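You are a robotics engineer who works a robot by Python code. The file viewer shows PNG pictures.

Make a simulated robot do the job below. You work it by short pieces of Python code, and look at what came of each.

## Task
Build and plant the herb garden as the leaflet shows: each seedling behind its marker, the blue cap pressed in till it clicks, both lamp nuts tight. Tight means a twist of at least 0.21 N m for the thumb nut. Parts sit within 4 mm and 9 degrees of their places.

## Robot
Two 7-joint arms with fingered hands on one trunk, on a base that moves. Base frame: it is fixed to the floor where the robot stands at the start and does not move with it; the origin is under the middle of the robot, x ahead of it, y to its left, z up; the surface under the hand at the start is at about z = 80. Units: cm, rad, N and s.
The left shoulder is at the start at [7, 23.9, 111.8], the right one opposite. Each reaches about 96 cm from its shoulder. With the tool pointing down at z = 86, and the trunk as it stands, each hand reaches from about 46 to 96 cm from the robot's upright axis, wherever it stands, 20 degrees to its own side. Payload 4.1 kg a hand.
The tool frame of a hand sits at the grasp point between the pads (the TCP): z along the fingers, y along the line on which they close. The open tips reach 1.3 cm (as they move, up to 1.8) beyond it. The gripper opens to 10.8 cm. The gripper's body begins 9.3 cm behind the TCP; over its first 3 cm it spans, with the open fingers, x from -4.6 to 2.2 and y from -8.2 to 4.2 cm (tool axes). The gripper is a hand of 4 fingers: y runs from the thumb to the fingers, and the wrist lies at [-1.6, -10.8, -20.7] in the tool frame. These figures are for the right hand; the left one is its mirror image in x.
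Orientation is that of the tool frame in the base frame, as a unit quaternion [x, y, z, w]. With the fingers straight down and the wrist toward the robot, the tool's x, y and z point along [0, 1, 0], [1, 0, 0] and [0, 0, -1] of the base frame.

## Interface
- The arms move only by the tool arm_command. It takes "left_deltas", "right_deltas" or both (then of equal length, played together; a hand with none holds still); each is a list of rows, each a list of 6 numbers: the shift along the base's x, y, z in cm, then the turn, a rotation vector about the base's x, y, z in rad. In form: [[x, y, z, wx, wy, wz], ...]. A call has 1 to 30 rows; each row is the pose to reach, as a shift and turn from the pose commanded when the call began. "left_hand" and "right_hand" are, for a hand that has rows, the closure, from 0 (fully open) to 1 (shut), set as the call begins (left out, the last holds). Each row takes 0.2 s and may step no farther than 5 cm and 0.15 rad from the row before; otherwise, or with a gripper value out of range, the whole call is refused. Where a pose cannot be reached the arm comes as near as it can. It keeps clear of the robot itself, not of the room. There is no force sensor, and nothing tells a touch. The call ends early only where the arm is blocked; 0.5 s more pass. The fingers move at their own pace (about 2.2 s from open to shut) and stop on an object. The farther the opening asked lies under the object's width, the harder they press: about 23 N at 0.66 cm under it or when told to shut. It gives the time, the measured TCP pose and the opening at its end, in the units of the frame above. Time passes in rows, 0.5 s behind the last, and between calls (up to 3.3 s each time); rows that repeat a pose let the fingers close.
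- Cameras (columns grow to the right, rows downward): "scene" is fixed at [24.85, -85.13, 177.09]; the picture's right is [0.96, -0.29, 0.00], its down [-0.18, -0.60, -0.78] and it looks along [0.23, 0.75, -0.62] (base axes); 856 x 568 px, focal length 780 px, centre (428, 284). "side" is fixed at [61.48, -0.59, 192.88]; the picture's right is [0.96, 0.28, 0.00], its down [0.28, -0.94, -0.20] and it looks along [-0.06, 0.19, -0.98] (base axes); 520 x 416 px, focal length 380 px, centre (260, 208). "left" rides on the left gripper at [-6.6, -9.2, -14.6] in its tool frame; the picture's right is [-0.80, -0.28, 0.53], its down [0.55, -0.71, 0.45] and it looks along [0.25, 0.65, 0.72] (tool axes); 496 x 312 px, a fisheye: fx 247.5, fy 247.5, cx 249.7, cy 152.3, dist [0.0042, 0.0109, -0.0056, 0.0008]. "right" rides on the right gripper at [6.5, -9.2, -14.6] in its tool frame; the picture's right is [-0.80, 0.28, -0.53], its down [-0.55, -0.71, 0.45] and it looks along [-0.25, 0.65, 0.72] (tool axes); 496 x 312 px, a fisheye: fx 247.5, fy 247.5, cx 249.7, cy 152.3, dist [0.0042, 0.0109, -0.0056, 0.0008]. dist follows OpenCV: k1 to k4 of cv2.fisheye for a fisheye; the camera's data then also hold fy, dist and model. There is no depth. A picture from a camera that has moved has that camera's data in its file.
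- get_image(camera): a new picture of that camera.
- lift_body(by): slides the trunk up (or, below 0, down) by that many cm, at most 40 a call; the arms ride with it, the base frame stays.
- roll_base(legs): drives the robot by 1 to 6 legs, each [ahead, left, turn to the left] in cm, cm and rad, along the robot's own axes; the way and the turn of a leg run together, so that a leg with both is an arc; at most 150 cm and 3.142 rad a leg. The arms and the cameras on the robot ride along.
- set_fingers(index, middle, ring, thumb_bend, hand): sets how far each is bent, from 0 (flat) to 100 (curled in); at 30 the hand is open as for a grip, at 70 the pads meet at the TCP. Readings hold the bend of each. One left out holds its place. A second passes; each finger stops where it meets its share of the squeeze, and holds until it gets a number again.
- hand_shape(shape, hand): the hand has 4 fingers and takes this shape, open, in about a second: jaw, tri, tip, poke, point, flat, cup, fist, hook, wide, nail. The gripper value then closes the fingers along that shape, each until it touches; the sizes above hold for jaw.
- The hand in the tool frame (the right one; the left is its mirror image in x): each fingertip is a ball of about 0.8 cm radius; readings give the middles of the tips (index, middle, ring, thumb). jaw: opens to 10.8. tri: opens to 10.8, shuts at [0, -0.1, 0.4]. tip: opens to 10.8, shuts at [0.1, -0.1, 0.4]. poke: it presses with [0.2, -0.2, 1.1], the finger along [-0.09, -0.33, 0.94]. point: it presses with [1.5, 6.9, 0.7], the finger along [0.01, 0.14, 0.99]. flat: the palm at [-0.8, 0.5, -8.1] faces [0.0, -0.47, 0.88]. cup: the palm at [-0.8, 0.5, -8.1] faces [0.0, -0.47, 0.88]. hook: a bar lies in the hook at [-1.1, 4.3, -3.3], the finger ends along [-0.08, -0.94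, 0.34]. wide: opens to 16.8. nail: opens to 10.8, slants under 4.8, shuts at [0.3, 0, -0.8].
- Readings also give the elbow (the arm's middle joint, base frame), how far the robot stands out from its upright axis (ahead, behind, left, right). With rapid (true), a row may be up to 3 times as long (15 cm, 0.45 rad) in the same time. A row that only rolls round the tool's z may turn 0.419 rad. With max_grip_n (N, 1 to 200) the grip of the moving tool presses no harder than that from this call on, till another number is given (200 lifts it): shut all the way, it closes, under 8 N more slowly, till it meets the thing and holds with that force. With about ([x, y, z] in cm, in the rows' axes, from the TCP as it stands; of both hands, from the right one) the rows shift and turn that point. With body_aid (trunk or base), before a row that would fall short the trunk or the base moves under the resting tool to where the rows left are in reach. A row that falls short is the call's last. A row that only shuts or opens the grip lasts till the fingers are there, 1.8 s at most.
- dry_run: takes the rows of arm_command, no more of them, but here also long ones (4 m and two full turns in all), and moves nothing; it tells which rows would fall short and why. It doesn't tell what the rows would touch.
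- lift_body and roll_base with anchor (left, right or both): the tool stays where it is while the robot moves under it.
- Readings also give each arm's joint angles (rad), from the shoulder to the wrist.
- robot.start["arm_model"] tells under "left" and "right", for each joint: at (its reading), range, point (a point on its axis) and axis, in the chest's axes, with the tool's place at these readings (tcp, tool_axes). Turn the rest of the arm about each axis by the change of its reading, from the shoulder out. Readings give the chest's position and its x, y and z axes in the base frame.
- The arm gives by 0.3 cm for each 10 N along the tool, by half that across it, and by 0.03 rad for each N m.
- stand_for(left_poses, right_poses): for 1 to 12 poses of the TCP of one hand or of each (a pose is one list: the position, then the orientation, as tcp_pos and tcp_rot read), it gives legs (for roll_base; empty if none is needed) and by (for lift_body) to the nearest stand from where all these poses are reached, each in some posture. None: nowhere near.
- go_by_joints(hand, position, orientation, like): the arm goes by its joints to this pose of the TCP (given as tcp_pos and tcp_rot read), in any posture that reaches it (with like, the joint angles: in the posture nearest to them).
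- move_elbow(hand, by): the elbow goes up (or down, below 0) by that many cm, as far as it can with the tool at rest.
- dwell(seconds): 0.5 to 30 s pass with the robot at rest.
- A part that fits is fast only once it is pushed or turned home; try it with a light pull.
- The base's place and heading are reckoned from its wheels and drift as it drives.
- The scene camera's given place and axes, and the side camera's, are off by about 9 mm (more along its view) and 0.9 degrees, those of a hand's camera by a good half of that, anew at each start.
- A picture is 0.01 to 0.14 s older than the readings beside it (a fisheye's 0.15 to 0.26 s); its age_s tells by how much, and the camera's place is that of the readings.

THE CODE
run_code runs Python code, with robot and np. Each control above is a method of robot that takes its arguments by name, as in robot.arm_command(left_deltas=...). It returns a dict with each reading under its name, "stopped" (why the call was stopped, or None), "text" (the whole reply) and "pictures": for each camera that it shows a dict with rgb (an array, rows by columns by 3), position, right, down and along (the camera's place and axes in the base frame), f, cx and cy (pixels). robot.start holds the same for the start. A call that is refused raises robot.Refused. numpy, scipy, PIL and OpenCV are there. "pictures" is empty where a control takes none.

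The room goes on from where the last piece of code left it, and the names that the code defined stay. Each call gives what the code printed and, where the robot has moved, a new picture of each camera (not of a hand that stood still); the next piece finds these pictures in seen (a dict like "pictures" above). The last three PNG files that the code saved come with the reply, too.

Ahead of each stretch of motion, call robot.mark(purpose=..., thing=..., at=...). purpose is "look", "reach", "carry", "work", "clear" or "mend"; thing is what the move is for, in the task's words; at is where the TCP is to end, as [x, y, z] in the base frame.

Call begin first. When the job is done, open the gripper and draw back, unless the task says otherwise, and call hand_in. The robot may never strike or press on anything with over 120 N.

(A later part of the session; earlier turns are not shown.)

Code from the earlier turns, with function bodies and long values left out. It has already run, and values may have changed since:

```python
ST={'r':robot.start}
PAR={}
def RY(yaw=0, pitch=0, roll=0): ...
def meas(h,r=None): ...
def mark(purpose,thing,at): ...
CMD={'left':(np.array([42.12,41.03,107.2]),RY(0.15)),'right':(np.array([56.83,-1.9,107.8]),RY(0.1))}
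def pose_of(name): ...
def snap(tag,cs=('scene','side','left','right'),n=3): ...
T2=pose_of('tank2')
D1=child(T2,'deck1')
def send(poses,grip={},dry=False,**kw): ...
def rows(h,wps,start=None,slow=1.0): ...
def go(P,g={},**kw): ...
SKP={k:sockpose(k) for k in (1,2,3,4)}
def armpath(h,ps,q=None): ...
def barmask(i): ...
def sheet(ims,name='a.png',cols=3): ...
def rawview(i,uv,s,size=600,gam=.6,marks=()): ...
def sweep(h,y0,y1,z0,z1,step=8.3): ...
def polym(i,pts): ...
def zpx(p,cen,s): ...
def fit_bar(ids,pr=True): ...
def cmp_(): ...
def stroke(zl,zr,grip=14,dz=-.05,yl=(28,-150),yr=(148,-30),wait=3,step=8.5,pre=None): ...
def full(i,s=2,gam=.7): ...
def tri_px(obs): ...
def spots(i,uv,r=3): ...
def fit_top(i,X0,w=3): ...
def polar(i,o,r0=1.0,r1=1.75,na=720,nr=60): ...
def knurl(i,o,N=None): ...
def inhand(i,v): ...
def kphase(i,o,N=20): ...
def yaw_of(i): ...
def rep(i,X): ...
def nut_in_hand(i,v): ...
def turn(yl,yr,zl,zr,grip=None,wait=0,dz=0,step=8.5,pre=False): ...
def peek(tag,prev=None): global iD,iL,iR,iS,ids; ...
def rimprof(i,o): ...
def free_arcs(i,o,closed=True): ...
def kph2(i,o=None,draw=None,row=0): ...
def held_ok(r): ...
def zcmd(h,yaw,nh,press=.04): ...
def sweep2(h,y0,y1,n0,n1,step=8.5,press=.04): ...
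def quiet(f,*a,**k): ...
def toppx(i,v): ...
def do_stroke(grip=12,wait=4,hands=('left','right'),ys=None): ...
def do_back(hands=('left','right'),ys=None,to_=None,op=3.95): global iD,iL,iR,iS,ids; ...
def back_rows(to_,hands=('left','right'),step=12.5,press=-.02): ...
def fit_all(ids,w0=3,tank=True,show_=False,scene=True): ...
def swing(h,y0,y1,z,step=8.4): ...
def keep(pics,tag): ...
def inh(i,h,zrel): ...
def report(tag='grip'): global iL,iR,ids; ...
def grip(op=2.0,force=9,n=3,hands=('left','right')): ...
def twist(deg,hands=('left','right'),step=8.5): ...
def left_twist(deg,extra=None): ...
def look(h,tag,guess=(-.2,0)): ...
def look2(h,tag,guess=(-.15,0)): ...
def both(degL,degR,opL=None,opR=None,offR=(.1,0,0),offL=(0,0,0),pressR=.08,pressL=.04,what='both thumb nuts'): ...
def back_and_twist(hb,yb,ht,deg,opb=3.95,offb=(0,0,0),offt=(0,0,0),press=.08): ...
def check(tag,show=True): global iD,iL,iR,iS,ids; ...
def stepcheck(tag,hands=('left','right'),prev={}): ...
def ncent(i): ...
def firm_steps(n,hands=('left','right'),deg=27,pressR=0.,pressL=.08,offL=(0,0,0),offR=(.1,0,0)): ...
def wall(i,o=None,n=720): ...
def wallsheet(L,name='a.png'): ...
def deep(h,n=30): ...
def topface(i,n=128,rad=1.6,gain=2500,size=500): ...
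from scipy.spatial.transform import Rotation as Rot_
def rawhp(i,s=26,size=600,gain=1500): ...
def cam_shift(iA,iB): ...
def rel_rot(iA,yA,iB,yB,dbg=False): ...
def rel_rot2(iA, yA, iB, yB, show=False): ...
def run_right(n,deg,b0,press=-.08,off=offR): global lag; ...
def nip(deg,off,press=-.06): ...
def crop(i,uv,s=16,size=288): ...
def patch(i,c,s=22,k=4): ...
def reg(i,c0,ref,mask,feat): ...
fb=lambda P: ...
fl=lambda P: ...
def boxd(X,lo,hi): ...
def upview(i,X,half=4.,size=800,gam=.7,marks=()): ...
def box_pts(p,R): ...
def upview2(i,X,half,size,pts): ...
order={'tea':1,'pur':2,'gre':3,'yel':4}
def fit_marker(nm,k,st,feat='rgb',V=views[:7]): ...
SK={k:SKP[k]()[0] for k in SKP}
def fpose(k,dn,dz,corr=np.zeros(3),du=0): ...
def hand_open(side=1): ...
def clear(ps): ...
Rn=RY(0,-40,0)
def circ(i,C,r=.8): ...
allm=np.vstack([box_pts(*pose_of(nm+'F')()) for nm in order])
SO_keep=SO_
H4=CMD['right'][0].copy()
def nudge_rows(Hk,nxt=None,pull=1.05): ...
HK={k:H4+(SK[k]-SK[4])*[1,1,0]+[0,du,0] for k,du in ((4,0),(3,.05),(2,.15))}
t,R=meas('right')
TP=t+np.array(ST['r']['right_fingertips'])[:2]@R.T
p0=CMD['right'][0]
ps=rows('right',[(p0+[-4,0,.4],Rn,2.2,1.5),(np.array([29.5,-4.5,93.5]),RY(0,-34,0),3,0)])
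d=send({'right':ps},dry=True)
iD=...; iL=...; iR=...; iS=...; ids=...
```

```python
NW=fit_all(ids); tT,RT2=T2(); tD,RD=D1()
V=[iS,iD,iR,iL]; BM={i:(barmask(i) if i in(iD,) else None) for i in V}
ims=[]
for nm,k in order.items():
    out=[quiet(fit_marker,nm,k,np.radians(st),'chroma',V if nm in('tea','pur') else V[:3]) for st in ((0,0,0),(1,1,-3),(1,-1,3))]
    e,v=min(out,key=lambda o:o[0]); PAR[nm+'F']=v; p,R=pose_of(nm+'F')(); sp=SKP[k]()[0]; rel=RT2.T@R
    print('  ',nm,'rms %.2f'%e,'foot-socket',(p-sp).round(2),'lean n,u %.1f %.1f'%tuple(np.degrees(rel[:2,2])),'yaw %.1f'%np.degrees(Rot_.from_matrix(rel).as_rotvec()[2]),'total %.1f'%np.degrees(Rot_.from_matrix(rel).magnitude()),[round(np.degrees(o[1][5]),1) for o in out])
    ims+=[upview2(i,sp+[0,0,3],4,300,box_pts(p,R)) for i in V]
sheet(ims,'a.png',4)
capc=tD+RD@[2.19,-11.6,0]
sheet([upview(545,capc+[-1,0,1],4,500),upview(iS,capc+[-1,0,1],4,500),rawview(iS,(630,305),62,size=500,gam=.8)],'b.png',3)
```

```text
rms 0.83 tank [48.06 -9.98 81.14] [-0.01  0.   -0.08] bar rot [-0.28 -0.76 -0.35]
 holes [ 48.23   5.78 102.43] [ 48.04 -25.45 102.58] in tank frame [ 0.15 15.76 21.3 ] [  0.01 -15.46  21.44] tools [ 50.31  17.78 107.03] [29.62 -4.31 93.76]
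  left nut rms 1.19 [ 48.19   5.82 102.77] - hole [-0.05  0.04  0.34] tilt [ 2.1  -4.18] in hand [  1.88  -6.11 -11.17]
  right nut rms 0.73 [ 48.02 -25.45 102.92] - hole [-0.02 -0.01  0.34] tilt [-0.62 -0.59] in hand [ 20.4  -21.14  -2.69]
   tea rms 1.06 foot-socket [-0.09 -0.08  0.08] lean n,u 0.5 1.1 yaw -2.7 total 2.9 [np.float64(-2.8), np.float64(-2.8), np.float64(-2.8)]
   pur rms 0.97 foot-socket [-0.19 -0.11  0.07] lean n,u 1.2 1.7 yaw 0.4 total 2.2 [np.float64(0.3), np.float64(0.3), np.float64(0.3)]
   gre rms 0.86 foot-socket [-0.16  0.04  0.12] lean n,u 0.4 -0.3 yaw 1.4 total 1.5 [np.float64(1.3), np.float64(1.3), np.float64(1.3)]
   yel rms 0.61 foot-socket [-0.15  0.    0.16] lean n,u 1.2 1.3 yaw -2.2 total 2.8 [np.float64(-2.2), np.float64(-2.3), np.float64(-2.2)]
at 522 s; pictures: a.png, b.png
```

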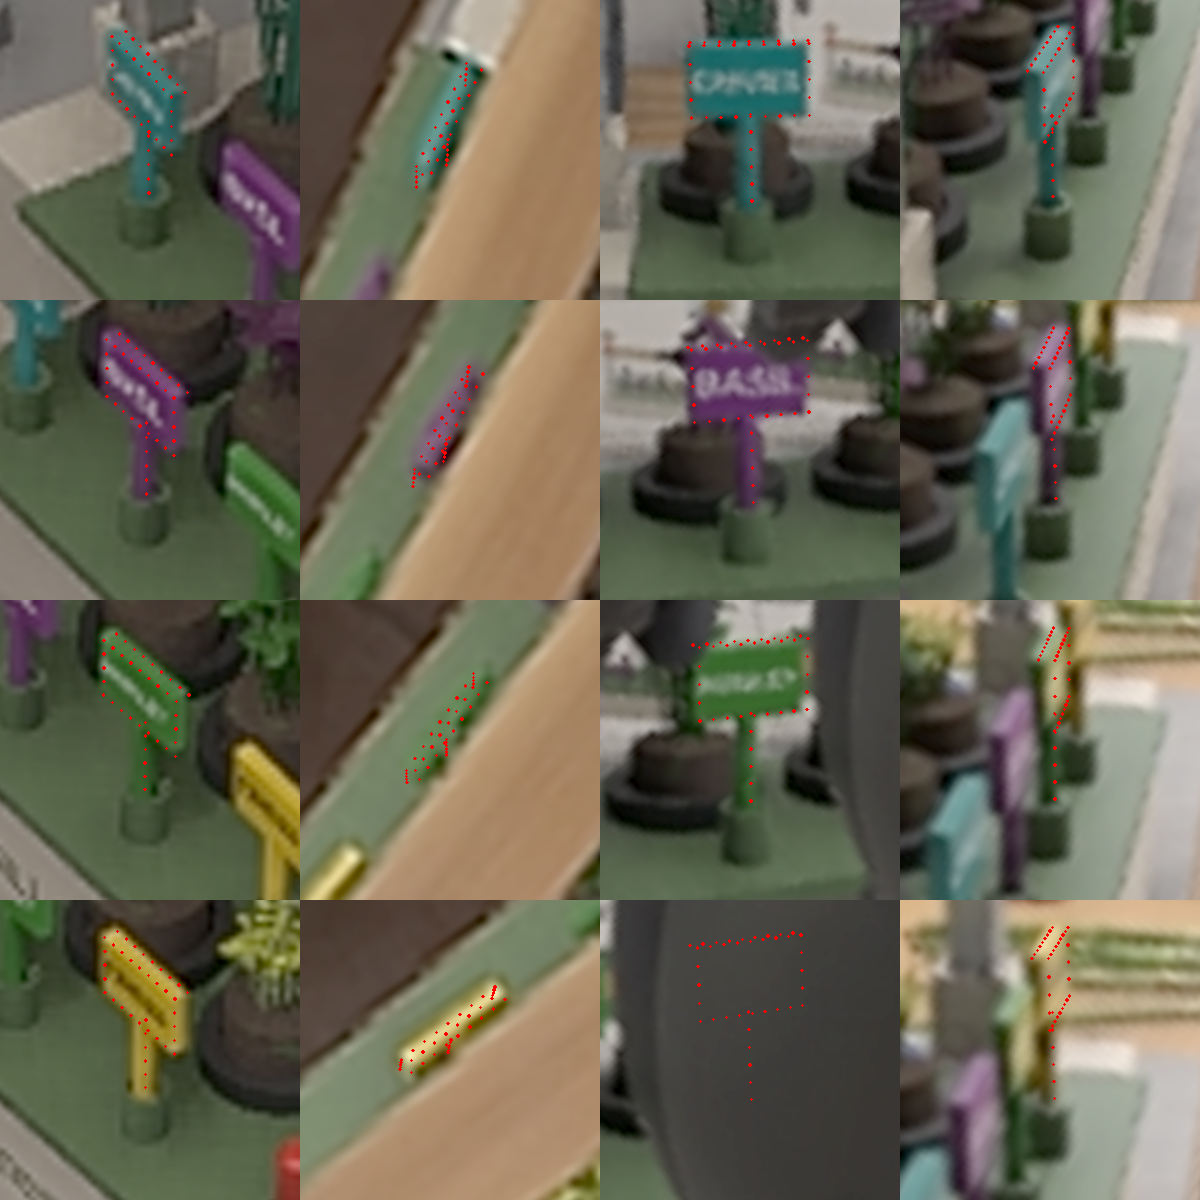

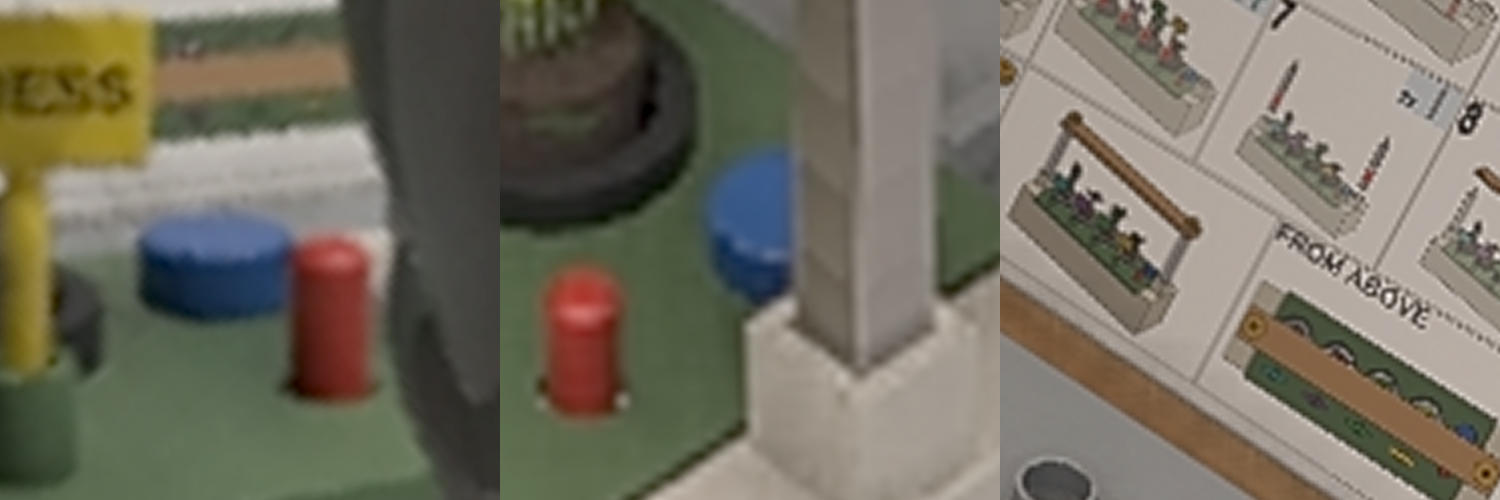

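Request:
hand_in()

```text
Handed in.
```

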